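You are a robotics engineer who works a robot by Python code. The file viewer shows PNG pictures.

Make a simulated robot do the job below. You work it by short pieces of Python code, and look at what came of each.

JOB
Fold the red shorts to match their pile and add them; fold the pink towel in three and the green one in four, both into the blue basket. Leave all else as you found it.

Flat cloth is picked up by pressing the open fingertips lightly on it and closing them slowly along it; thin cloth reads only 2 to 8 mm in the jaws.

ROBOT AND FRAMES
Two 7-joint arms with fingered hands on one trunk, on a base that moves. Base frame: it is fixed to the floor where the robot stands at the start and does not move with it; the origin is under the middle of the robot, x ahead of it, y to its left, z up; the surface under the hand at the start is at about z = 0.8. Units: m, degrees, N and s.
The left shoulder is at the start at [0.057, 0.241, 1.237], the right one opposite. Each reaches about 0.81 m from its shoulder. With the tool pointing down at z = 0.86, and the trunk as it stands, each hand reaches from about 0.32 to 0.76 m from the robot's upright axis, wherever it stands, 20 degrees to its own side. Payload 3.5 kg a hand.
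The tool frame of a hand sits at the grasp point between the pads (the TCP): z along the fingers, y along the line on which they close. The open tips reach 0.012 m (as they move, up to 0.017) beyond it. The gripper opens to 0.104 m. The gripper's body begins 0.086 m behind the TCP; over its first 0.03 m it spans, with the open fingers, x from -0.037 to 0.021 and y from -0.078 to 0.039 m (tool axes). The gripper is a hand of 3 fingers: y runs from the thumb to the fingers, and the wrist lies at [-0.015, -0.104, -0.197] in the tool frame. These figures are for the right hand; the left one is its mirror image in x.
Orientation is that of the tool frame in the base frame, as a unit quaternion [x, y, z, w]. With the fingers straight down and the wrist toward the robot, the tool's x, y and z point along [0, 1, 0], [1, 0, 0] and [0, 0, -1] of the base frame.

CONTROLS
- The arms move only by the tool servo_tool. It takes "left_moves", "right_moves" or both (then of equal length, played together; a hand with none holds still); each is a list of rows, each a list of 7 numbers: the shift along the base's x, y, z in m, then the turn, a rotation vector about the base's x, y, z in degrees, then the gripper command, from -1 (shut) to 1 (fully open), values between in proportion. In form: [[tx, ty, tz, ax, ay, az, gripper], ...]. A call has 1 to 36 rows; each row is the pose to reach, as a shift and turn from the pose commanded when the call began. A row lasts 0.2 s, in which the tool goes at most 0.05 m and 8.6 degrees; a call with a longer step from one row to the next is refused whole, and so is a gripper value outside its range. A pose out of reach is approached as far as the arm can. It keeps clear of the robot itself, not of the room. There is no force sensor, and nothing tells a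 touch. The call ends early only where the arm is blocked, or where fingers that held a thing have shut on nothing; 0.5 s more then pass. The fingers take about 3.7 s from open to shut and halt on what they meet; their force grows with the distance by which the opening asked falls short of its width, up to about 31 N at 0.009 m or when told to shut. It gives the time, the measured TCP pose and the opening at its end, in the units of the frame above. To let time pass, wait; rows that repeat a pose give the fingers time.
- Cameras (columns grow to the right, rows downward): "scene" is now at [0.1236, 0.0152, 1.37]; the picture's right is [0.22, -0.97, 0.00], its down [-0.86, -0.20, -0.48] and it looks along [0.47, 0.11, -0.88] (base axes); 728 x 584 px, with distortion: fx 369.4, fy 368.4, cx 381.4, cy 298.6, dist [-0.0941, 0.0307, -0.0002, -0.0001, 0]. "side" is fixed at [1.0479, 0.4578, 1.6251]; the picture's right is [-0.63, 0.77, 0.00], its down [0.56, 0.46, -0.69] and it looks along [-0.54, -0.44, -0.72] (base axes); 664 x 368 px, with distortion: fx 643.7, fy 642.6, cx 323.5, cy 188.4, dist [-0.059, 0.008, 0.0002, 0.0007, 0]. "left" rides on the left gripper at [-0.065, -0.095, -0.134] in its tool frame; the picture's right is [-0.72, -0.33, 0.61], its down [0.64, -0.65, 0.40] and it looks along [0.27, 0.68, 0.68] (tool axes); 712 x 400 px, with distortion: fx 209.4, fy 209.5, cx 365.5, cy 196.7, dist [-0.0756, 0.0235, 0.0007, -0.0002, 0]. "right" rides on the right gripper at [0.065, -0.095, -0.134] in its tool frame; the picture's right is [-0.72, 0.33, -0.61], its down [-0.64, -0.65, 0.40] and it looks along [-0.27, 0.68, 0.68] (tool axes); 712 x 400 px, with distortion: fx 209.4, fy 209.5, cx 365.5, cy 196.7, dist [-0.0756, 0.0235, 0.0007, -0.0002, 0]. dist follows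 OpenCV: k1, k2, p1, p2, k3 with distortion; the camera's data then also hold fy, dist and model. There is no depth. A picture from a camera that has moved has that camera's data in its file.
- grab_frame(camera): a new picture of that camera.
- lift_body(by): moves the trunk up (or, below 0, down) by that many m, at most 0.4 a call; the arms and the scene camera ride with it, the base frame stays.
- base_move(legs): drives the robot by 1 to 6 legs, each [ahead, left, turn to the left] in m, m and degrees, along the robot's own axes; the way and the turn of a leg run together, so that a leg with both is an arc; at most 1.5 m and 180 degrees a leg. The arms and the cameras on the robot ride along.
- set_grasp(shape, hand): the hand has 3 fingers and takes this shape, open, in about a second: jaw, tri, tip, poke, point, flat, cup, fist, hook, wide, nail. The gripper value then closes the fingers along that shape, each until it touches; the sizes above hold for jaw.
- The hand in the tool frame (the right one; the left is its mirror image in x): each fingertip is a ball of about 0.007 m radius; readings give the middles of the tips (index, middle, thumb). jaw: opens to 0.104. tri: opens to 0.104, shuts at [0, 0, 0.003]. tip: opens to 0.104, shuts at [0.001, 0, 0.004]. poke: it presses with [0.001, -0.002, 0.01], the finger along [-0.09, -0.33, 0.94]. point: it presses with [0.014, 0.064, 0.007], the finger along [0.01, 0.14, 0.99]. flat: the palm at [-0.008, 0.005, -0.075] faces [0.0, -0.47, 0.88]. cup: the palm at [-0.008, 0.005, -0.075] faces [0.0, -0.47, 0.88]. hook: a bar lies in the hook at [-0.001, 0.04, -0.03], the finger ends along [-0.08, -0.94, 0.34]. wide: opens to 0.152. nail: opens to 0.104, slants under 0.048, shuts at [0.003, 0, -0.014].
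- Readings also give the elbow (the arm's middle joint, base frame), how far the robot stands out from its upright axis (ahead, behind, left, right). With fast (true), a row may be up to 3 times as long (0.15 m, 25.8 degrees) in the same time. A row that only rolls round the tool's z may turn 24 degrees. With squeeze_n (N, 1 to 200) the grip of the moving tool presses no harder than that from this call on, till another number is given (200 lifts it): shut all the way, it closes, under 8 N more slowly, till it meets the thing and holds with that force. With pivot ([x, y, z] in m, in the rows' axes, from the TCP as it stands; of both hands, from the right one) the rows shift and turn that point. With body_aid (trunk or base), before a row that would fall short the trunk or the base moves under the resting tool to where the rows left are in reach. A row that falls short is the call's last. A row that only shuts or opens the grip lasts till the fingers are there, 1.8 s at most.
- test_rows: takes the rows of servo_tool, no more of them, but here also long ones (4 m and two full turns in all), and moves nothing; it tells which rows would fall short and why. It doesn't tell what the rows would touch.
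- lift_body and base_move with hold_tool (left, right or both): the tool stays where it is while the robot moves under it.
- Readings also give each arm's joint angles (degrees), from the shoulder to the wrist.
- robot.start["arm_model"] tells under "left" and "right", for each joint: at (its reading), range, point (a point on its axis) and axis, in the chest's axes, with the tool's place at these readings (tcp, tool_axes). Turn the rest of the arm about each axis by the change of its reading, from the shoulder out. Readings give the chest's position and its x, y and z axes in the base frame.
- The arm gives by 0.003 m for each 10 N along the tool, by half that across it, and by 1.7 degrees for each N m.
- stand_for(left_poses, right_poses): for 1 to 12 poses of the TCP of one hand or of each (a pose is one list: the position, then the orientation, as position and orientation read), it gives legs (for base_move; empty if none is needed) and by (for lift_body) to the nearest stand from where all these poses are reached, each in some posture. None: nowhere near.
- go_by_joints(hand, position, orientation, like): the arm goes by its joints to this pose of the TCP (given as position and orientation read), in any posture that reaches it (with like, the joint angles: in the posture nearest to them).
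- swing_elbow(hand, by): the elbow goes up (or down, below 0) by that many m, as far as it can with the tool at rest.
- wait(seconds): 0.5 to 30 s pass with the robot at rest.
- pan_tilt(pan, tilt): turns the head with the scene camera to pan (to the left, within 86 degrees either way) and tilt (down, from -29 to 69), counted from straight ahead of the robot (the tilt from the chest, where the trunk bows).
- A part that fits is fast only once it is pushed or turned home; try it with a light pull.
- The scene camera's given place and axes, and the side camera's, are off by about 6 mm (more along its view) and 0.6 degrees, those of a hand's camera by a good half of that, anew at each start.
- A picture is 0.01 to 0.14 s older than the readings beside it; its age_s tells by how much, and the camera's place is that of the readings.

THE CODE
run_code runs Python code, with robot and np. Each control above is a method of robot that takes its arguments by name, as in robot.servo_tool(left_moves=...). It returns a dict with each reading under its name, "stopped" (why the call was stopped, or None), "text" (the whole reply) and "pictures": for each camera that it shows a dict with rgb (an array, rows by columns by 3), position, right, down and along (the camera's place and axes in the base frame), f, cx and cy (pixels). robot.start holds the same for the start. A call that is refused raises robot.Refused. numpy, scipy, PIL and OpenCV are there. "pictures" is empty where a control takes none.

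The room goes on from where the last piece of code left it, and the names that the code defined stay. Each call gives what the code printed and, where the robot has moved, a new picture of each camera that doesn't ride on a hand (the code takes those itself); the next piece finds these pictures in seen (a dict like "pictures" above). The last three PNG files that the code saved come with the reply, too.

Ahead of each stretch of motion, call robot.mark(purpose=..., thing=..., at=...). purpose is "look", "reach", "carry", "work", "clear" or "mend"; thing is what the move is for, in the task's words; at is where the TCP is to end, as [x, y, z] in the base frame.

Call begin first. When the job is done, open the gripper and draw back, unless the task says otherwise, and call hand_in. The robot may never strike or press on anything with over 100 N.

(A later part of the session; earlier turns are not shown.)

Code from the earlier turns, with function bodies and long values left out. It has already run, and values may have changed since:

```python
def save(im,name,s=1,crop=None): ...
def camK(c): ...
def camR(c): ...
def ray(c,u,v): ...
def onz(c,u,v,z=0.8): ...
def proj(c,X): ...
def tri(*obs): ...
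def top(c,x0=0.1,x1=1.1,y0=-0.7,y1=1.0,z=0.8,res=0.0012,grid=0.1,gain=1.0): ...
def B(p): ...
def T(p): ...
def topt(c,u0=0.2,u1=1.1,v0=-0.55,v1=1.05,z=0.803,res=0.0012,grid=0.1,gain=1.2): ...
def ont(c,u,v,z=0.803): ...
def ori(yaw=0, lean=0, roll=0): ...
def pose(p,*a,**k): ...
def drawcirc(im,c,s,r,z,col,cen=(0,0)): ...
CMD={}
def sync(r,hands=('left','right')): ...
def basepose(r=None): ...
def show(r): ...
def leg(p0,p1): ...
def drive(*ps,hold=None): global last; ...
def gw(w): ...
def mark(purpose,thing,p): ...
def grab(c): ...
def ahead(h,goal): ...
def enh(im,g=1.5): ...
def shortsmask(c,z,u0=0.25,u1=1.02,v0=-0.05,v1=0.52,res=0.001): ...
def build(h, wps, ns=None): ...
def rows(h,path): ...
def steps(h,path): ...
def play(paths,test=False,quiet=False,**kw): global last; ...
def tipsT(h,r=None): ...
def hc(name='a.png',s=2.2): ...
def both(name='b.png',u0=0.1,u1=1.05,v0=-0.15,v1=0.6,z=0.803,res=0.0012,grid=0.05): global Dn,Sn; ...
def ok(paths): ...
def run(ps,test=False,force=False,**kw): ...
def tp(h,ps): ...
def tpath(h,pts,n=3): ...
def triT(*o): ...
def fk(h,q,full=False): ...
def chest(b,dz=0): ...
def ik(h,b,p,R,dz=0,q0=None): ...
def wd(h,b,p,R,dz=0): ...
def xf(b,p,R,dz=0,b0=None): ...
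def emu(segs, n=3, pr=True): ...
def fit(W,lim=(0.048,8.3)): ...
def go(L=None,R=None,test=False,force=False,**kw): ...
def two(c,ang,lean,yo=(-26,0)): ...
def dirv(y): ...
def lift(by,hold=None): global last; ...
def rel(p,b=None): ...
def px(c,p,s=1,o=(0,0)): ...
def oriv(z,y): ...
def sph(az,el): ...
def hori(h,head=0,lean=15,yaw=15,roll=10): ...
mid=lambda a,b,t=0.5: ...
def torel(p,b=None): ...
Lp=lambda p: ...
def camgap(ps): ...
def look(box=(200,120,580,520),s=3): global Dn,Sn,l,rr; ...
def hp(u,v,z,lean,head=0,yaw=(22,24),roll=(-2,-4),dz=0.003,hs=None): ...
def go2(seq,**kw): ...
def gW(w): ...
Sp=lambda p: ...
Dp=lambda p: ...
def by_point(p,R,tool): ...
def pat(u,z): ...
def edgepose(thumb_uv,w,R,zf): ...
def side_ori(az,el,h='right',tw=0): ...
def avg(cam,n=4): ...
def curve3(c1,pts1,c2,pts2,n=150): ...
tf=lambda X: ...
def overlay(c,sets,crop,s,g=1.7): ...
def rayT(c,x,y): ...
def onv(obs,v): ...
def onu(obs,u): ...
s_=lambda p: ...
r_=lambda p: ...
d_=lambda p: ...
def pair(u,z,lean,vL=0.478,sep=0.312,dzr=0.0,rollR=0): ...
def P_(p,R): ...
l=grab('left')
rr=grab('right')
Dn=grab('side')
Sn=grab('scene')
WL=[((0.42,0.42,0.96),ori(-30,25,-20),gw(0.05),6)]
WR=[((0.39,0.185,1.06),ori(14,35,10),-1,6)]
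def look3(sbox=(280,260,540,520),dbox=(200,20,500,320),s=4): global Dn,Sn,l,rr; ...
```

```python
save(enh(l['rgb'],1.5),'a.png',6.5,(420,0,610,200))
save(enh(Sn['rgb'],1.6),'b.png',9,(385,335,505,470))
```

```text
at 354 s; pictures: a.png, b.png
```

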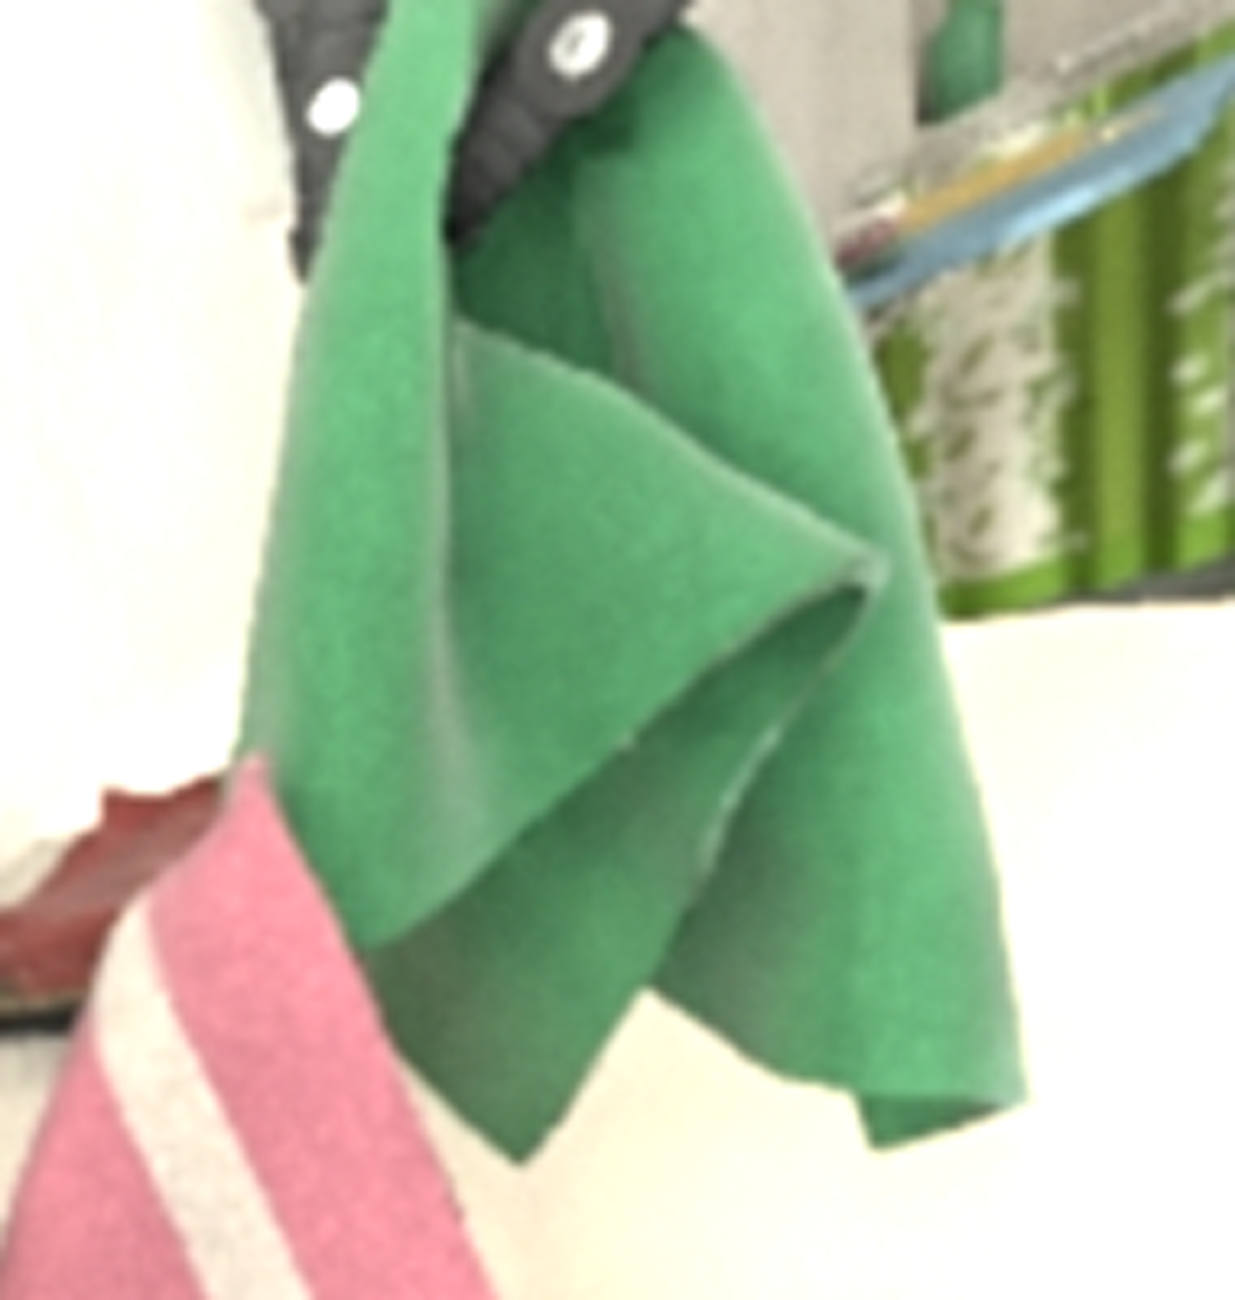

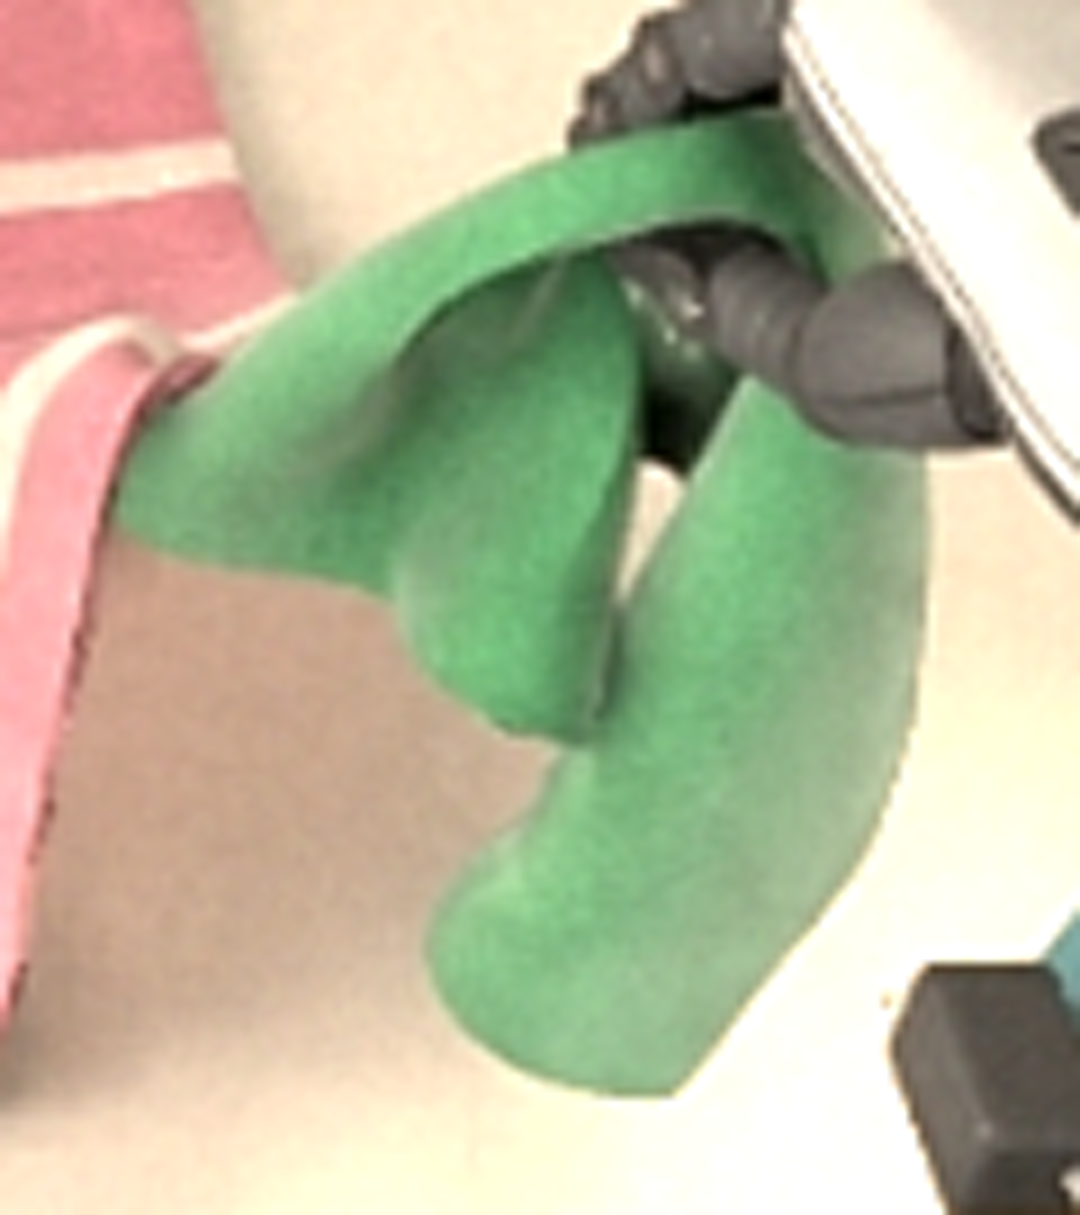

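```python
WR=[((0.50,0.15,1.07),ori(14,38,10),-1,4),((0.50,0.14,1.0),ori(14,32,8),-1,3),((0.44,0.145,0.91),ori(14,22,5),-1,3),((0.385,0.15,0.84),ori(14,12,0),-1,3)]
mark('reach','green towel',(0.385,0.15,0.84))
go(R=WR)
look3((280,300,540,520),(200,60,500,320))
```

```text
t 357.5 stopped None base [-0.085  0.301  0.2  ] chest [-0.07   0.304  1.348]
  left [0.4192 0.4191 0.9604] w 0.0482 q [50.9, 46.2, -82.3, 89.5, 73.3, -3.1, 6.8] elb [0.12 0.74 1.2 ]
  right [0.3847 0.1498 0.8402] w 0.0 q [48.8, 38.1, -97.2, 90.0, -10.9, -42.5, 93.5] elb [ 0.13 -0.1   1.17]
at 358 s; pictures: scene, side, b.png, a.png, c.png
```

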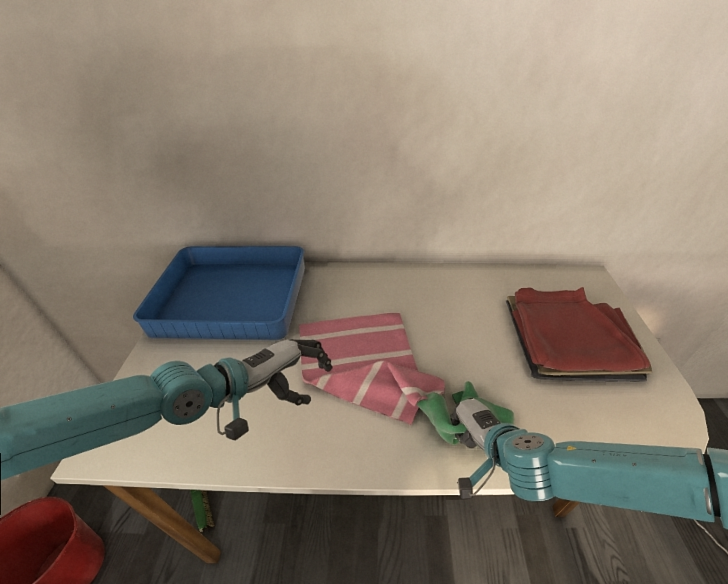

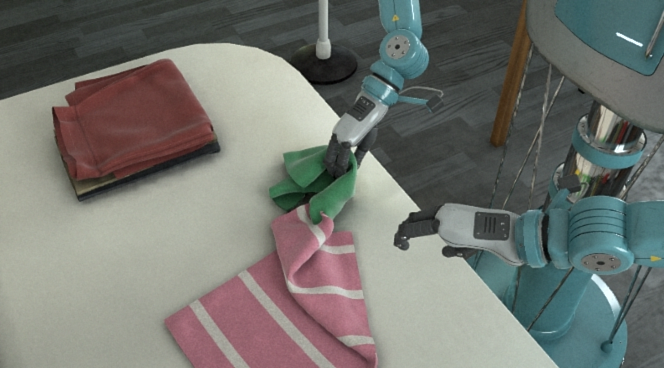

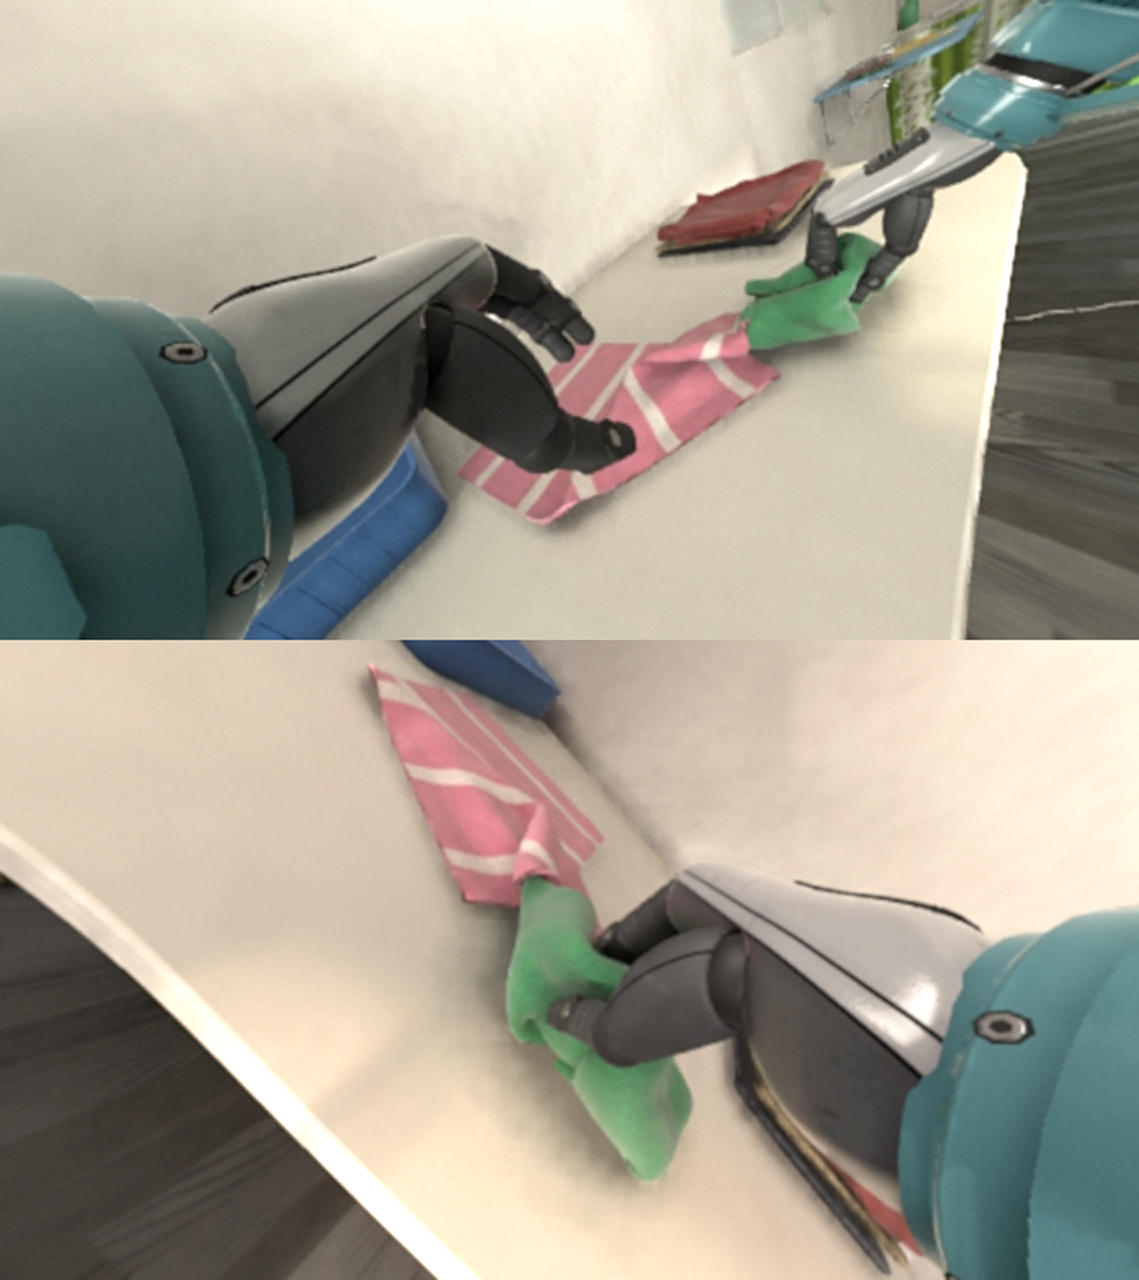

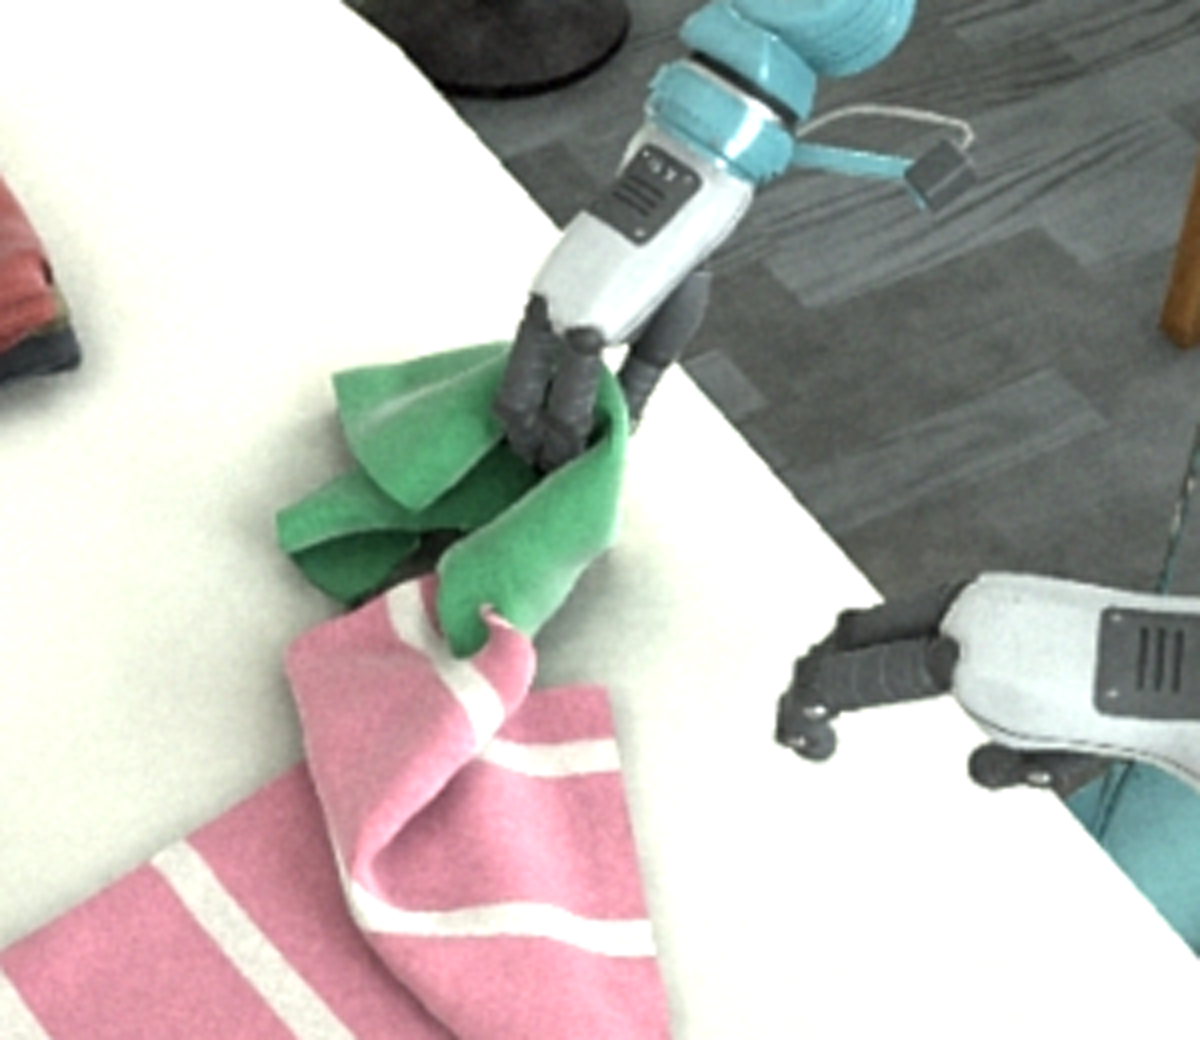

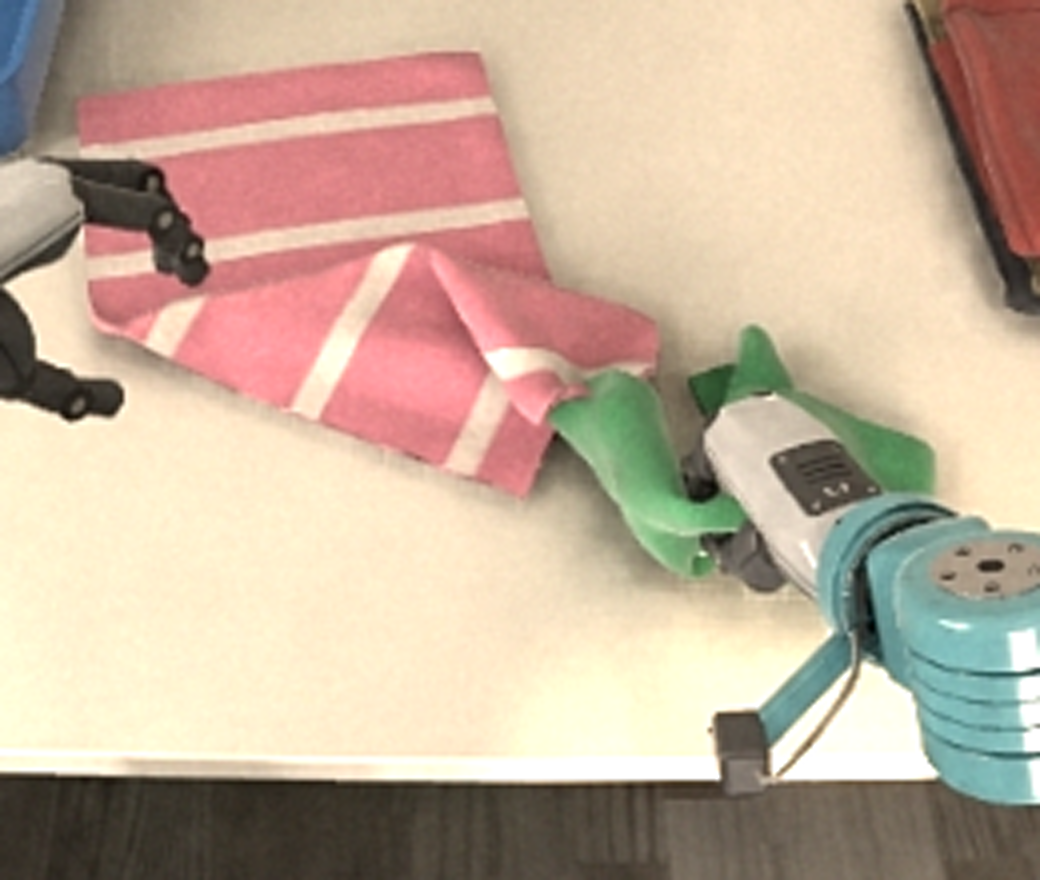

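```python
WR=[((0.385,0.15,0.842),None,gw(0.05),3),((0.38,0.135,0.90),ori(14,14,0),gw(0.06),2),((0.36,0.05,0.98),ori(16,20,8),gw(0.06),4)]
mark('clear','green towel',(0.36,0.05,0.98))
go(R=WR)
look3((340,320,540,490),(220,90,420,280),6)
```

```text
t 360.9 stopped None base [-0.085  0.301  0.2  ] chest [-0.07   0.304  1.349]
  left [0.4194 0.4194 0.9604] w 0.0482 q [51.1, 46.2, -82.8, 89.3, 73.6, -2.7, 6.7] elb [0.12 0.74 1.2 ]
  right [0.3594 0.0507 0.9808] w 0.0588 q [52.7, 70.9, -90.6, 115.8, -11.9, -25.8, 95.0] elb [ 0.05 -0.21  1.27]
at 361 s; pictures: scene, side, b.png, a.png, c.png
```

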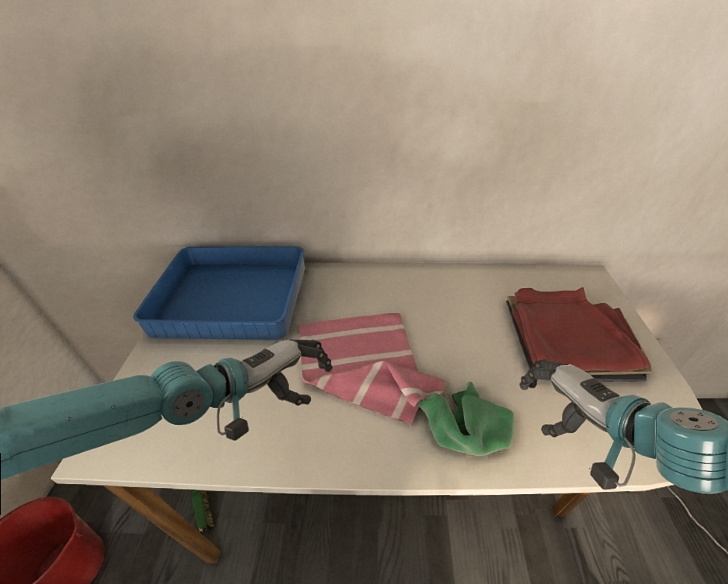

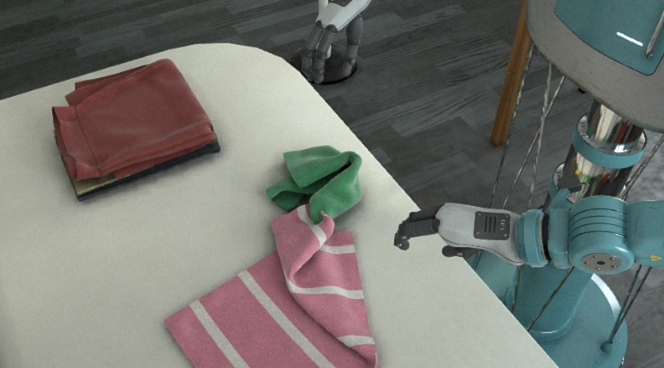

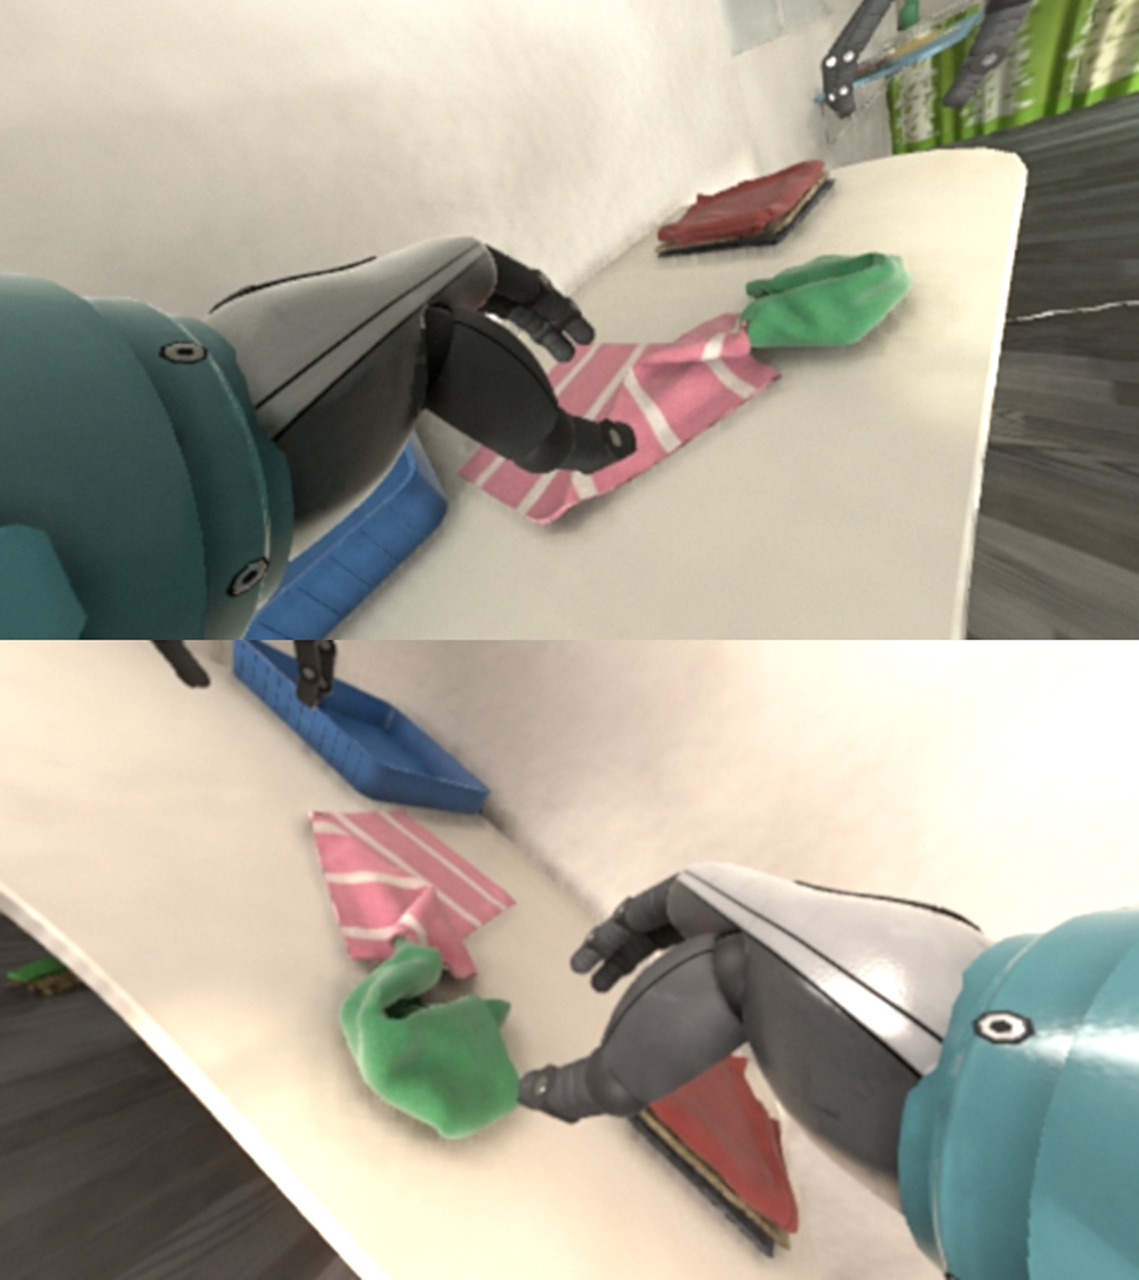

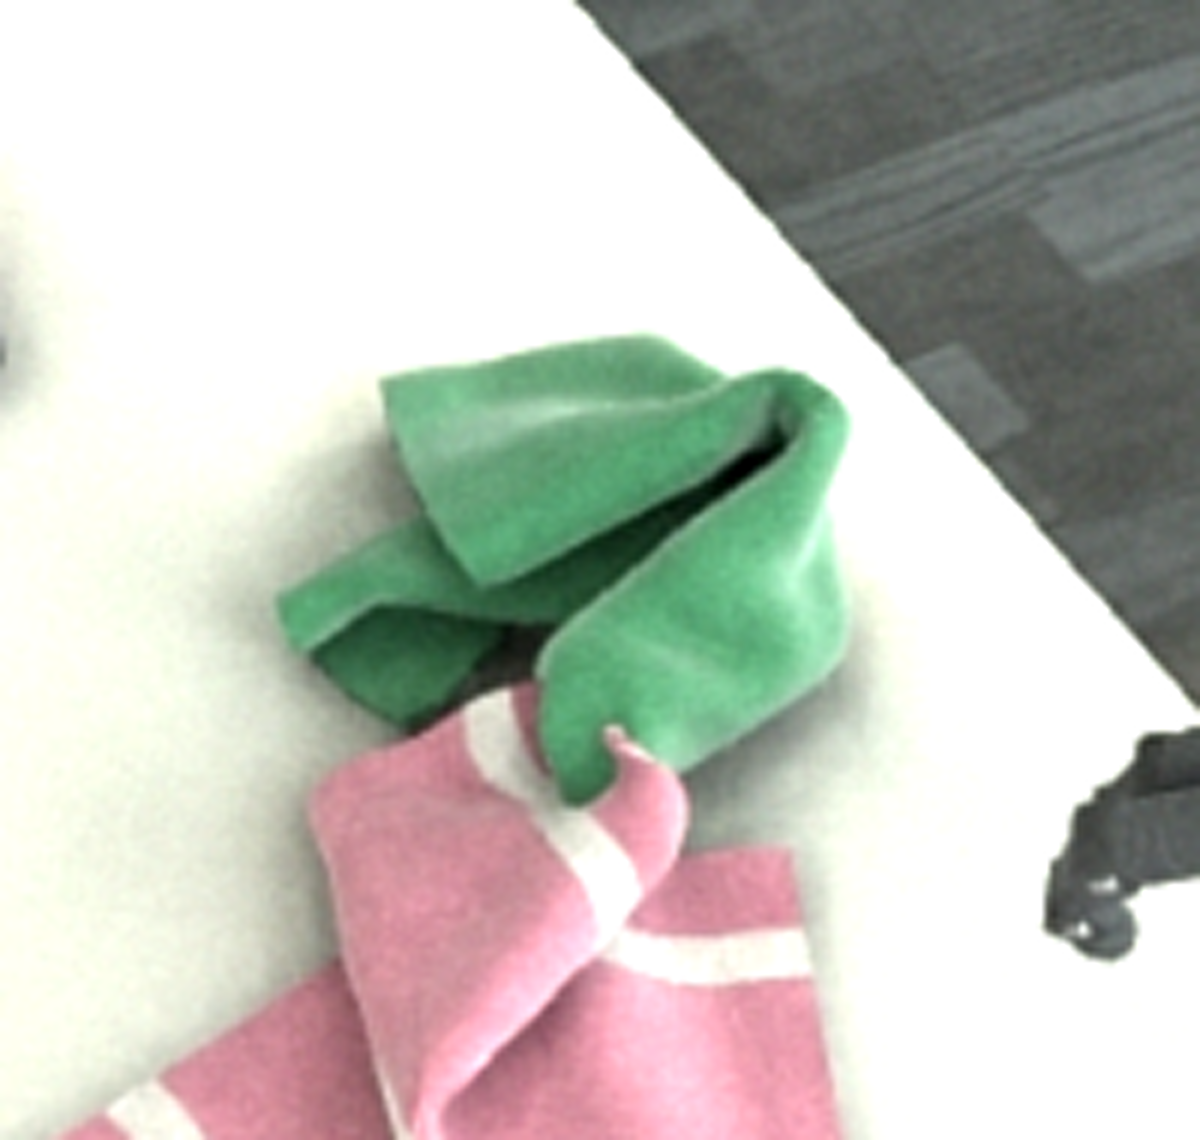

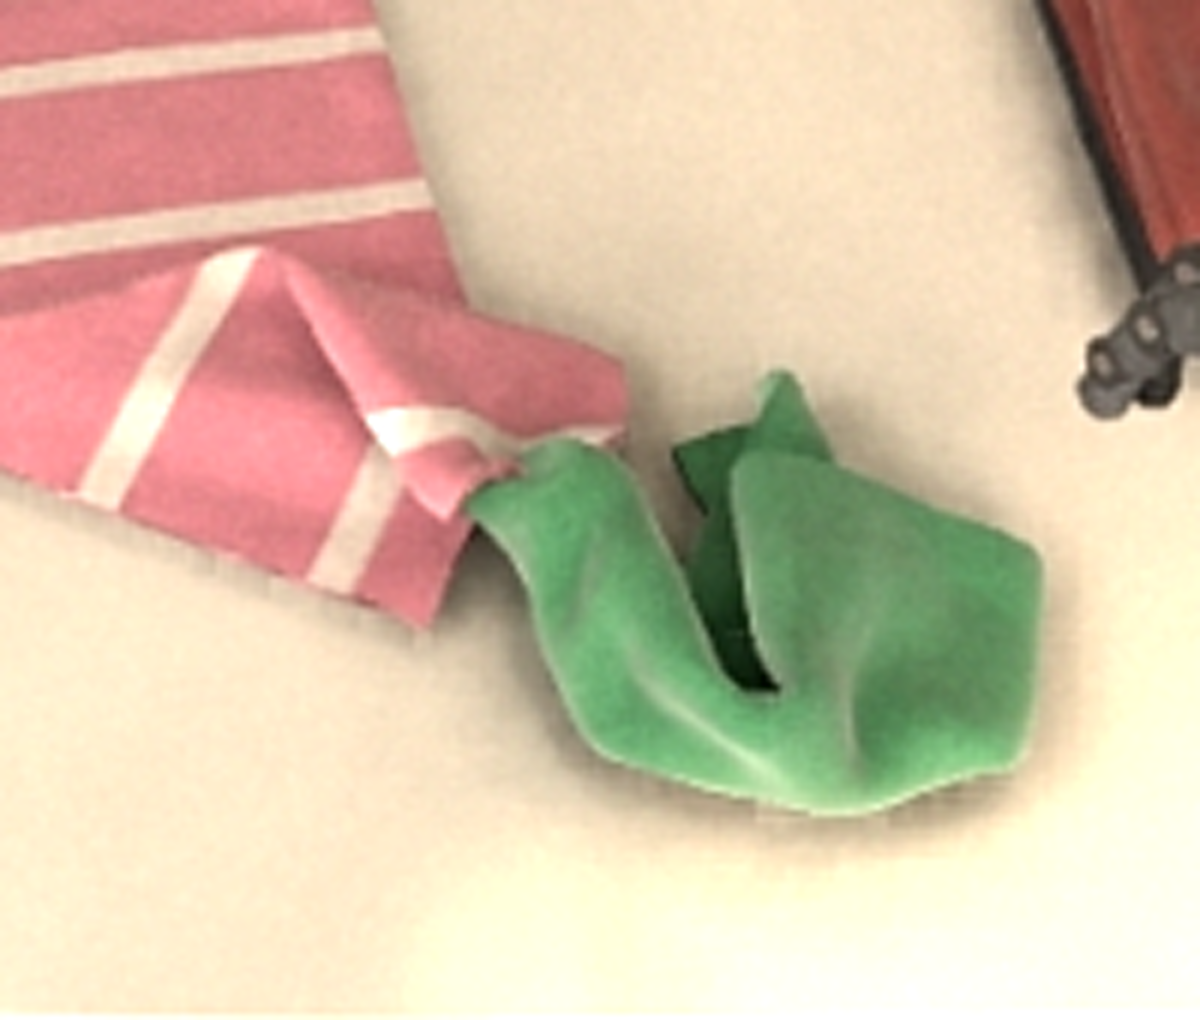

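```python
s_=lambda p:px(Sn,p,6,(340,320)); d_=lambda p:px(Dn,p,6,(220,90))
for nm,a,b in [('corner',(672,450),(405,728)),('fold tip',(778,372),(280,600)),('upper flap left',(740,462),(482,585)),('upper flap right',(1042,555),(383,382)),('knot',(520,465),(612,732)),('pink A',(430,628),(790,848)),('pink right fold',(622,362),(315,795)),('green near',(840,815),(790,372))]:
    print(nm,triT(s_(a),d_(b)))
save(np.hstack([topt(c,0.33,0.62,0.0,0.30,z=0.805,res=0.0004,grid=0.02,gain=1.5) for c in (Sn,Dn)]),'a.png')
save(enh(rr['rgb'],1.5),'b.png',7,(190,170,350,330))
```

```text
corner (array([0.4978, 0.1453, 0.8012]), array([0.0043, 0.0043]))
fold tip (array([0.5162, 0.1057, 0.8259]), array([0.0054, 0.0054]))
upper flap left (array([0.4677, 0.132 , 0.8359]), array([0.0014, 0.0014]))
upper flap right (array([0.4447, 0.0218, 0.8122]), array([0.0035, 0.0035]))
knot (array([0.4643, 0.2084, 0.8436]), array([0.0045, 0.0045]))
pink A (array([0.4241, 0.2391, 0.8037]), array([0.0051, 0.0051]))
pink right fold (array([0.5333, 0.1608, 0.8073]), array([0.0042, 0.0042]))
green near (array([0.3445, 0.111 , 0.8378]), array([0.0122, 0.0122]))
at 361 s; pictures: a.png, b.png
```

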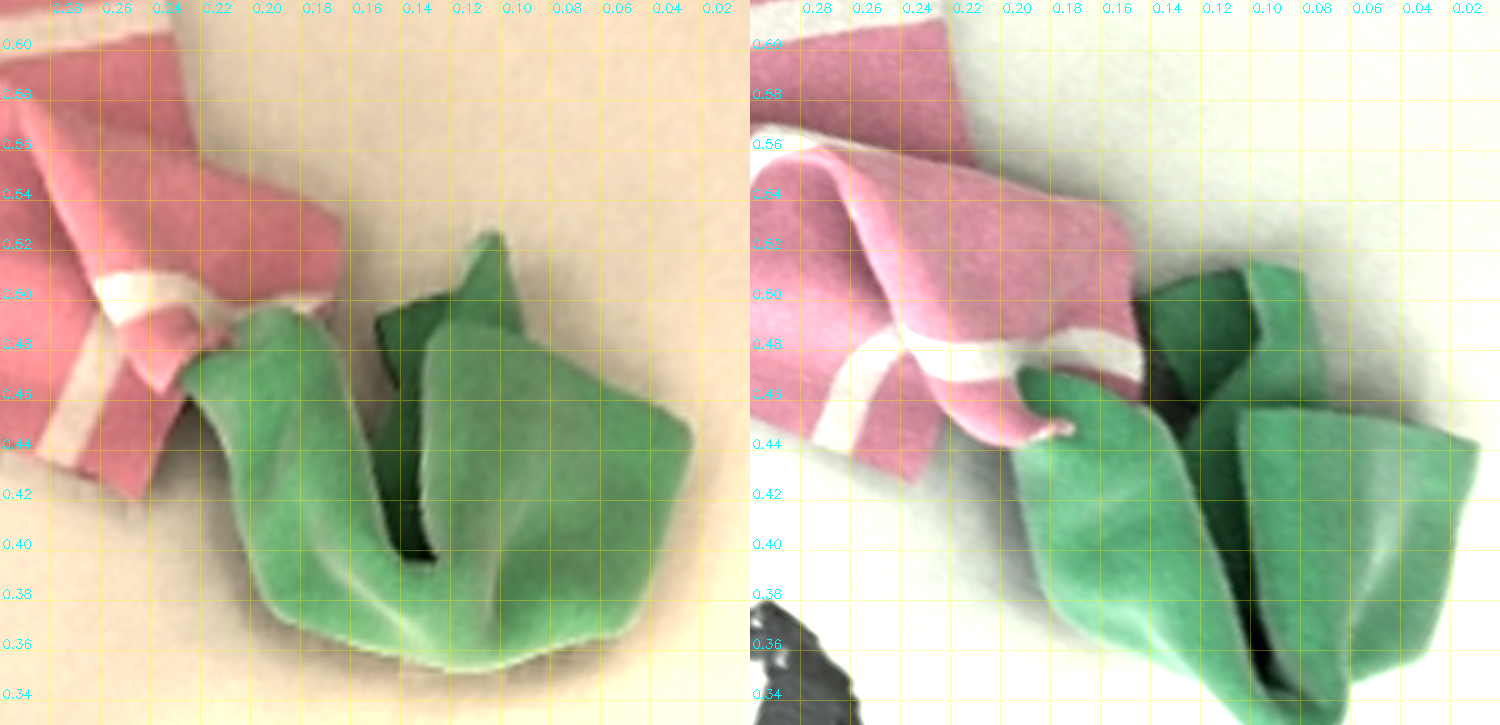

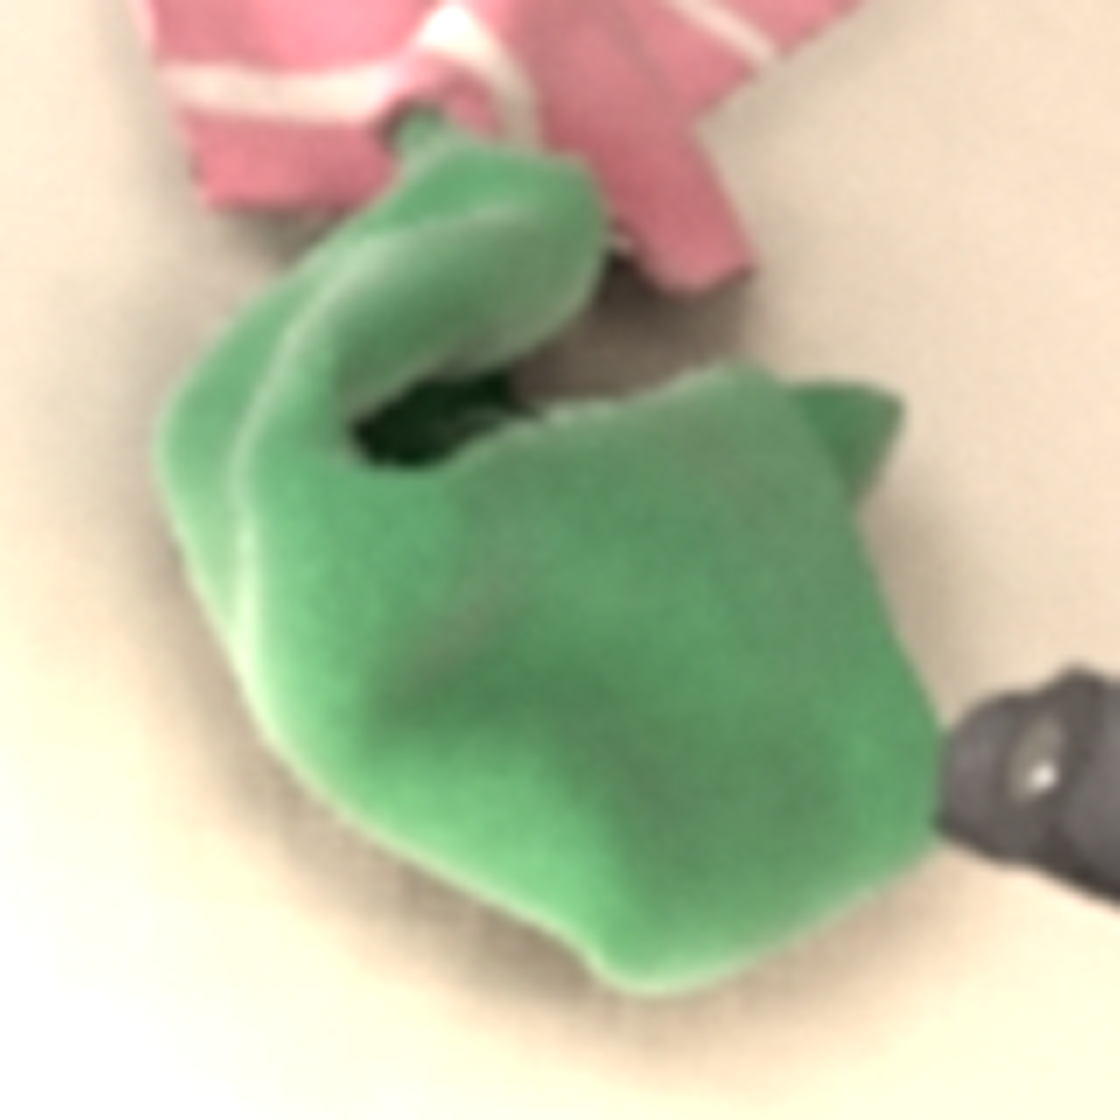

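```python
bs=(-0.03,0.15,0)
Rf=ori(-85,8)
st={h:(ahead(h,bs),CMD[h][1]) for h in ('left','right')}
print(st['left'][0],st['right'][0])
emu([(bs,0,{'left':st['left']}),(bs,0,{'left':P_((0.505,0.11,0.87),Rf)}),(bs,0,{'left':P_((0.505,0.11,0.816),Rf)}),(bs,0,{'left':P_((0.47,0.2,1.0),ori(-60,20))}),(bs,0,{'left':P_((0.44,0.25,1.2),ori(-35,40))})],n=4)
```

```text
[0.47555219 0.26697324 0.96      ] [ 0.41426102 -0.10281507  0.98      ]
False left hand would fall short: row 8, 9, 10, 11, 12, 13 (row 8: joint 3 at its end (1 is at the shoulder); short by 0.018 m and 7.0 degrees; another posture of the arm reaches the last pose; with body_aid the robot looks for a place from which the rows are in reach)
at 361 s; pictures: scene, side
```

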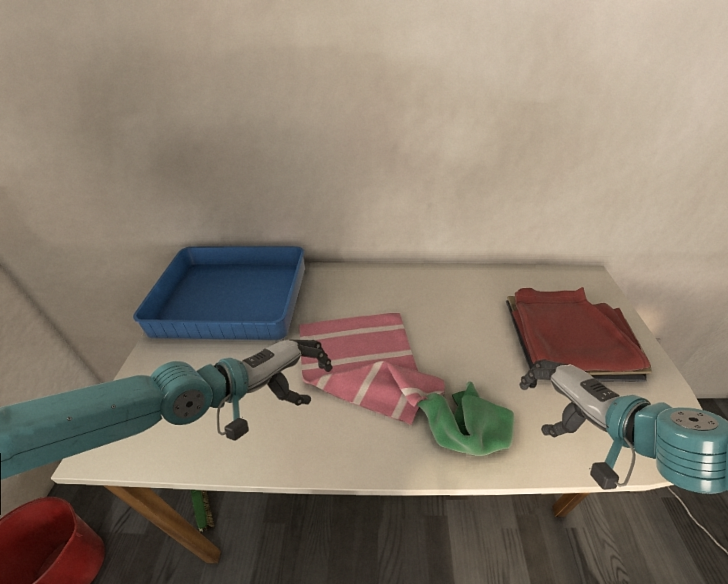

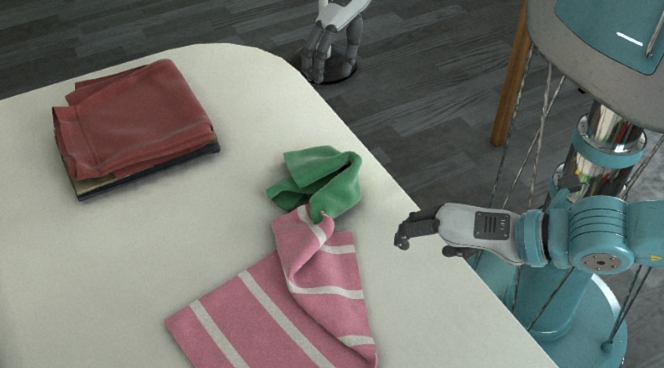

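```python
print([j['range'] for j in robot.start['arm_model']['left']['joints']] if 'joints' in robot.start['arm_model']['left'] else robot.start['arm_model']['left'])
for bs in [(-0.03,0.15,0),(0.0,0.10,0)]:
  for yaw,lean,roll in [(-85,0,20),(-75,0,20),(-75,-10,25),(-65,0,15)]:
    Rf=ori(yaw,lean,roll)
    st={h:(ahead(h,bs),CMD[h][1]) for h in ('left','right')}
    print(bs,yaw,lean,roll,emu([(bs,0,{'left':st['left']}),(bs,0,{'left':P_((0.49,0.11,0.87),Rf)}),(bs,0,{'left':P_((0.505,0.11,0.816),Rf)}),(bs,0,{'left':P_((0.47,0.2,1.0),ori(-60,20,10))}),(bs,0,{'left':P_((0.46,0.25,1.2),ori(-35,40))})],n=4,pr=False))
```

```text
{'at': [17.48, 4.67, -25.41, 140.26, -7.48, -115.11, 21.83], 'range': [[-66.0, 170.0], [-23.0, 147.0], [-147.0, 147.0], [2.0, 144.0], [-164.0, 164.0], [-115.0, 115.0], [-172.0, 172.0]], 'point': [[0.02, 0.1735, 0.0], [0.02, 0.2405, 0.0], [0.0471, 0.2479, -0.086], [0.1354, 0.2528, -0.2799], [0.1893, 0.2149, -0.2134], [0.2512, 0.1513, -0.0462], [0.2887, 0.1513, -0.0865]], 'axis': [[0.0, -1.0, 0.0], [0.9538, 0.0, 0.3004], [-0.2994, -0.0815, 0.9506], [-0.3871, -0.9003, -0.1991], [-0.3272, 0.336, -0.8832], [-0.2716, -0.9286, -0.2527], [-0.6807, -0.0003, 0.7326]], 'slides': [False, False, False, False, False, False, False], 'tcp': [0.3754, 0.1362, -0.2317], 'tool_axes': [[-0.0008, 1.0, -0.0004], [0.9947, 0.0009, 0.1027], [0.1027, -0.0003, -0.9947]]}
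(-0.03, 0.15, 0) -85 0 20 True
(-0.03, 0.15, 0) -75 0 20 True
(-0.03, 0.15, 0) -75 -10 25 True
(-0.03, 0.15, 0) -65 0 15 True
(0.0, 0.1, 0) -85 0 20 True
(0.0, 0.1, 0) -75 0 20 True
(0.0, 0.1, 0) -75 -10 25 True
(0.0, 0.1, 0) -65 0 15 True
at 361 s; pictures: scene, side
```

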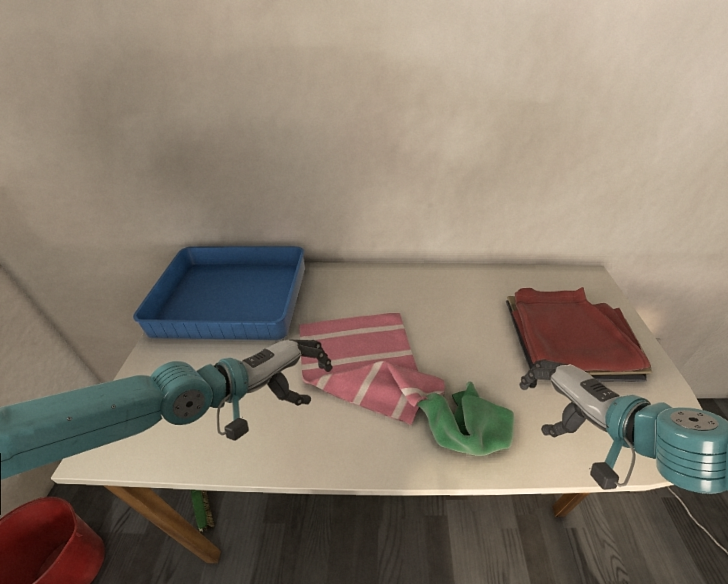

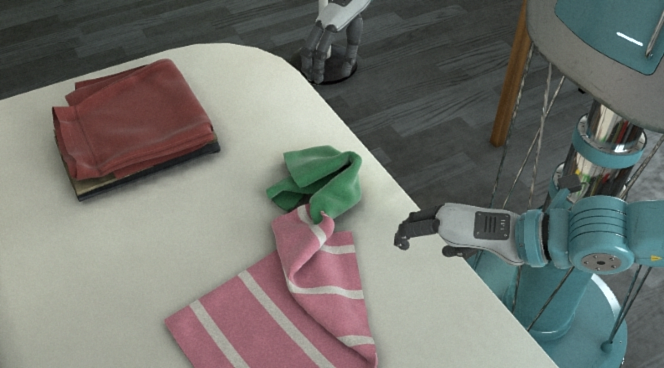

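```python
bs=(-0.03,0.15,0)
Rf=ori(-82,0,15)
mark('reach','green towel',(0.506,0.108,0.816))
drive(bs)
go(L=[((0.504,0.11,0.862),Rf,gw(0.046),8)])
look3((300,330,500,500),(220,90,420,280),6)
print(tipsT('left'))
```

```text
t 362.8 stopped None base [-0.031  0.154 -0.2  ] chest [-0.016  0.153  1.349]
  left [0.4742 0.2666 0.9604] w 0.0482 q [51.1, 46.2, -82.8, 89.3, 73.6, -2.7, 6.7] elb [0.18 0.59 1.2 ]
  right [ 0.4132 -0.1025  0.9807] w 0.0588 q [52.7, 71.0, -90.6, 115.8, -12.0, -25.8, 95.0] elb [ 0.1  -0.36  1.27]
t 365.8 stopped None base [-0.031  0.154 -0.2  ] chest [-0.015  0.152  1.348]
  left [0.5041 0.1108 0.8613] w 0.0462 q [75.6, -8.9, -146.1, 38.8, 8.4, 15.9, 77.8] elb [0.28 0.33 1.24]
  right [ 0.4135 -0.1032  0.9804] w 0.0588 q [52.7, 71.0, -90.6, 115.8, -11.9, -25.8, 95.0] elb [ 0.1  -0.36  1.27]
[[0.5032664  0.08024283 0.85531376]
 [0.51970594 0.08268441 0.86013457]
 [0.50012734 0.14141603 0.85794923]]
at 366 s; pictures: scene, side, b.png, a.png, c.png
```

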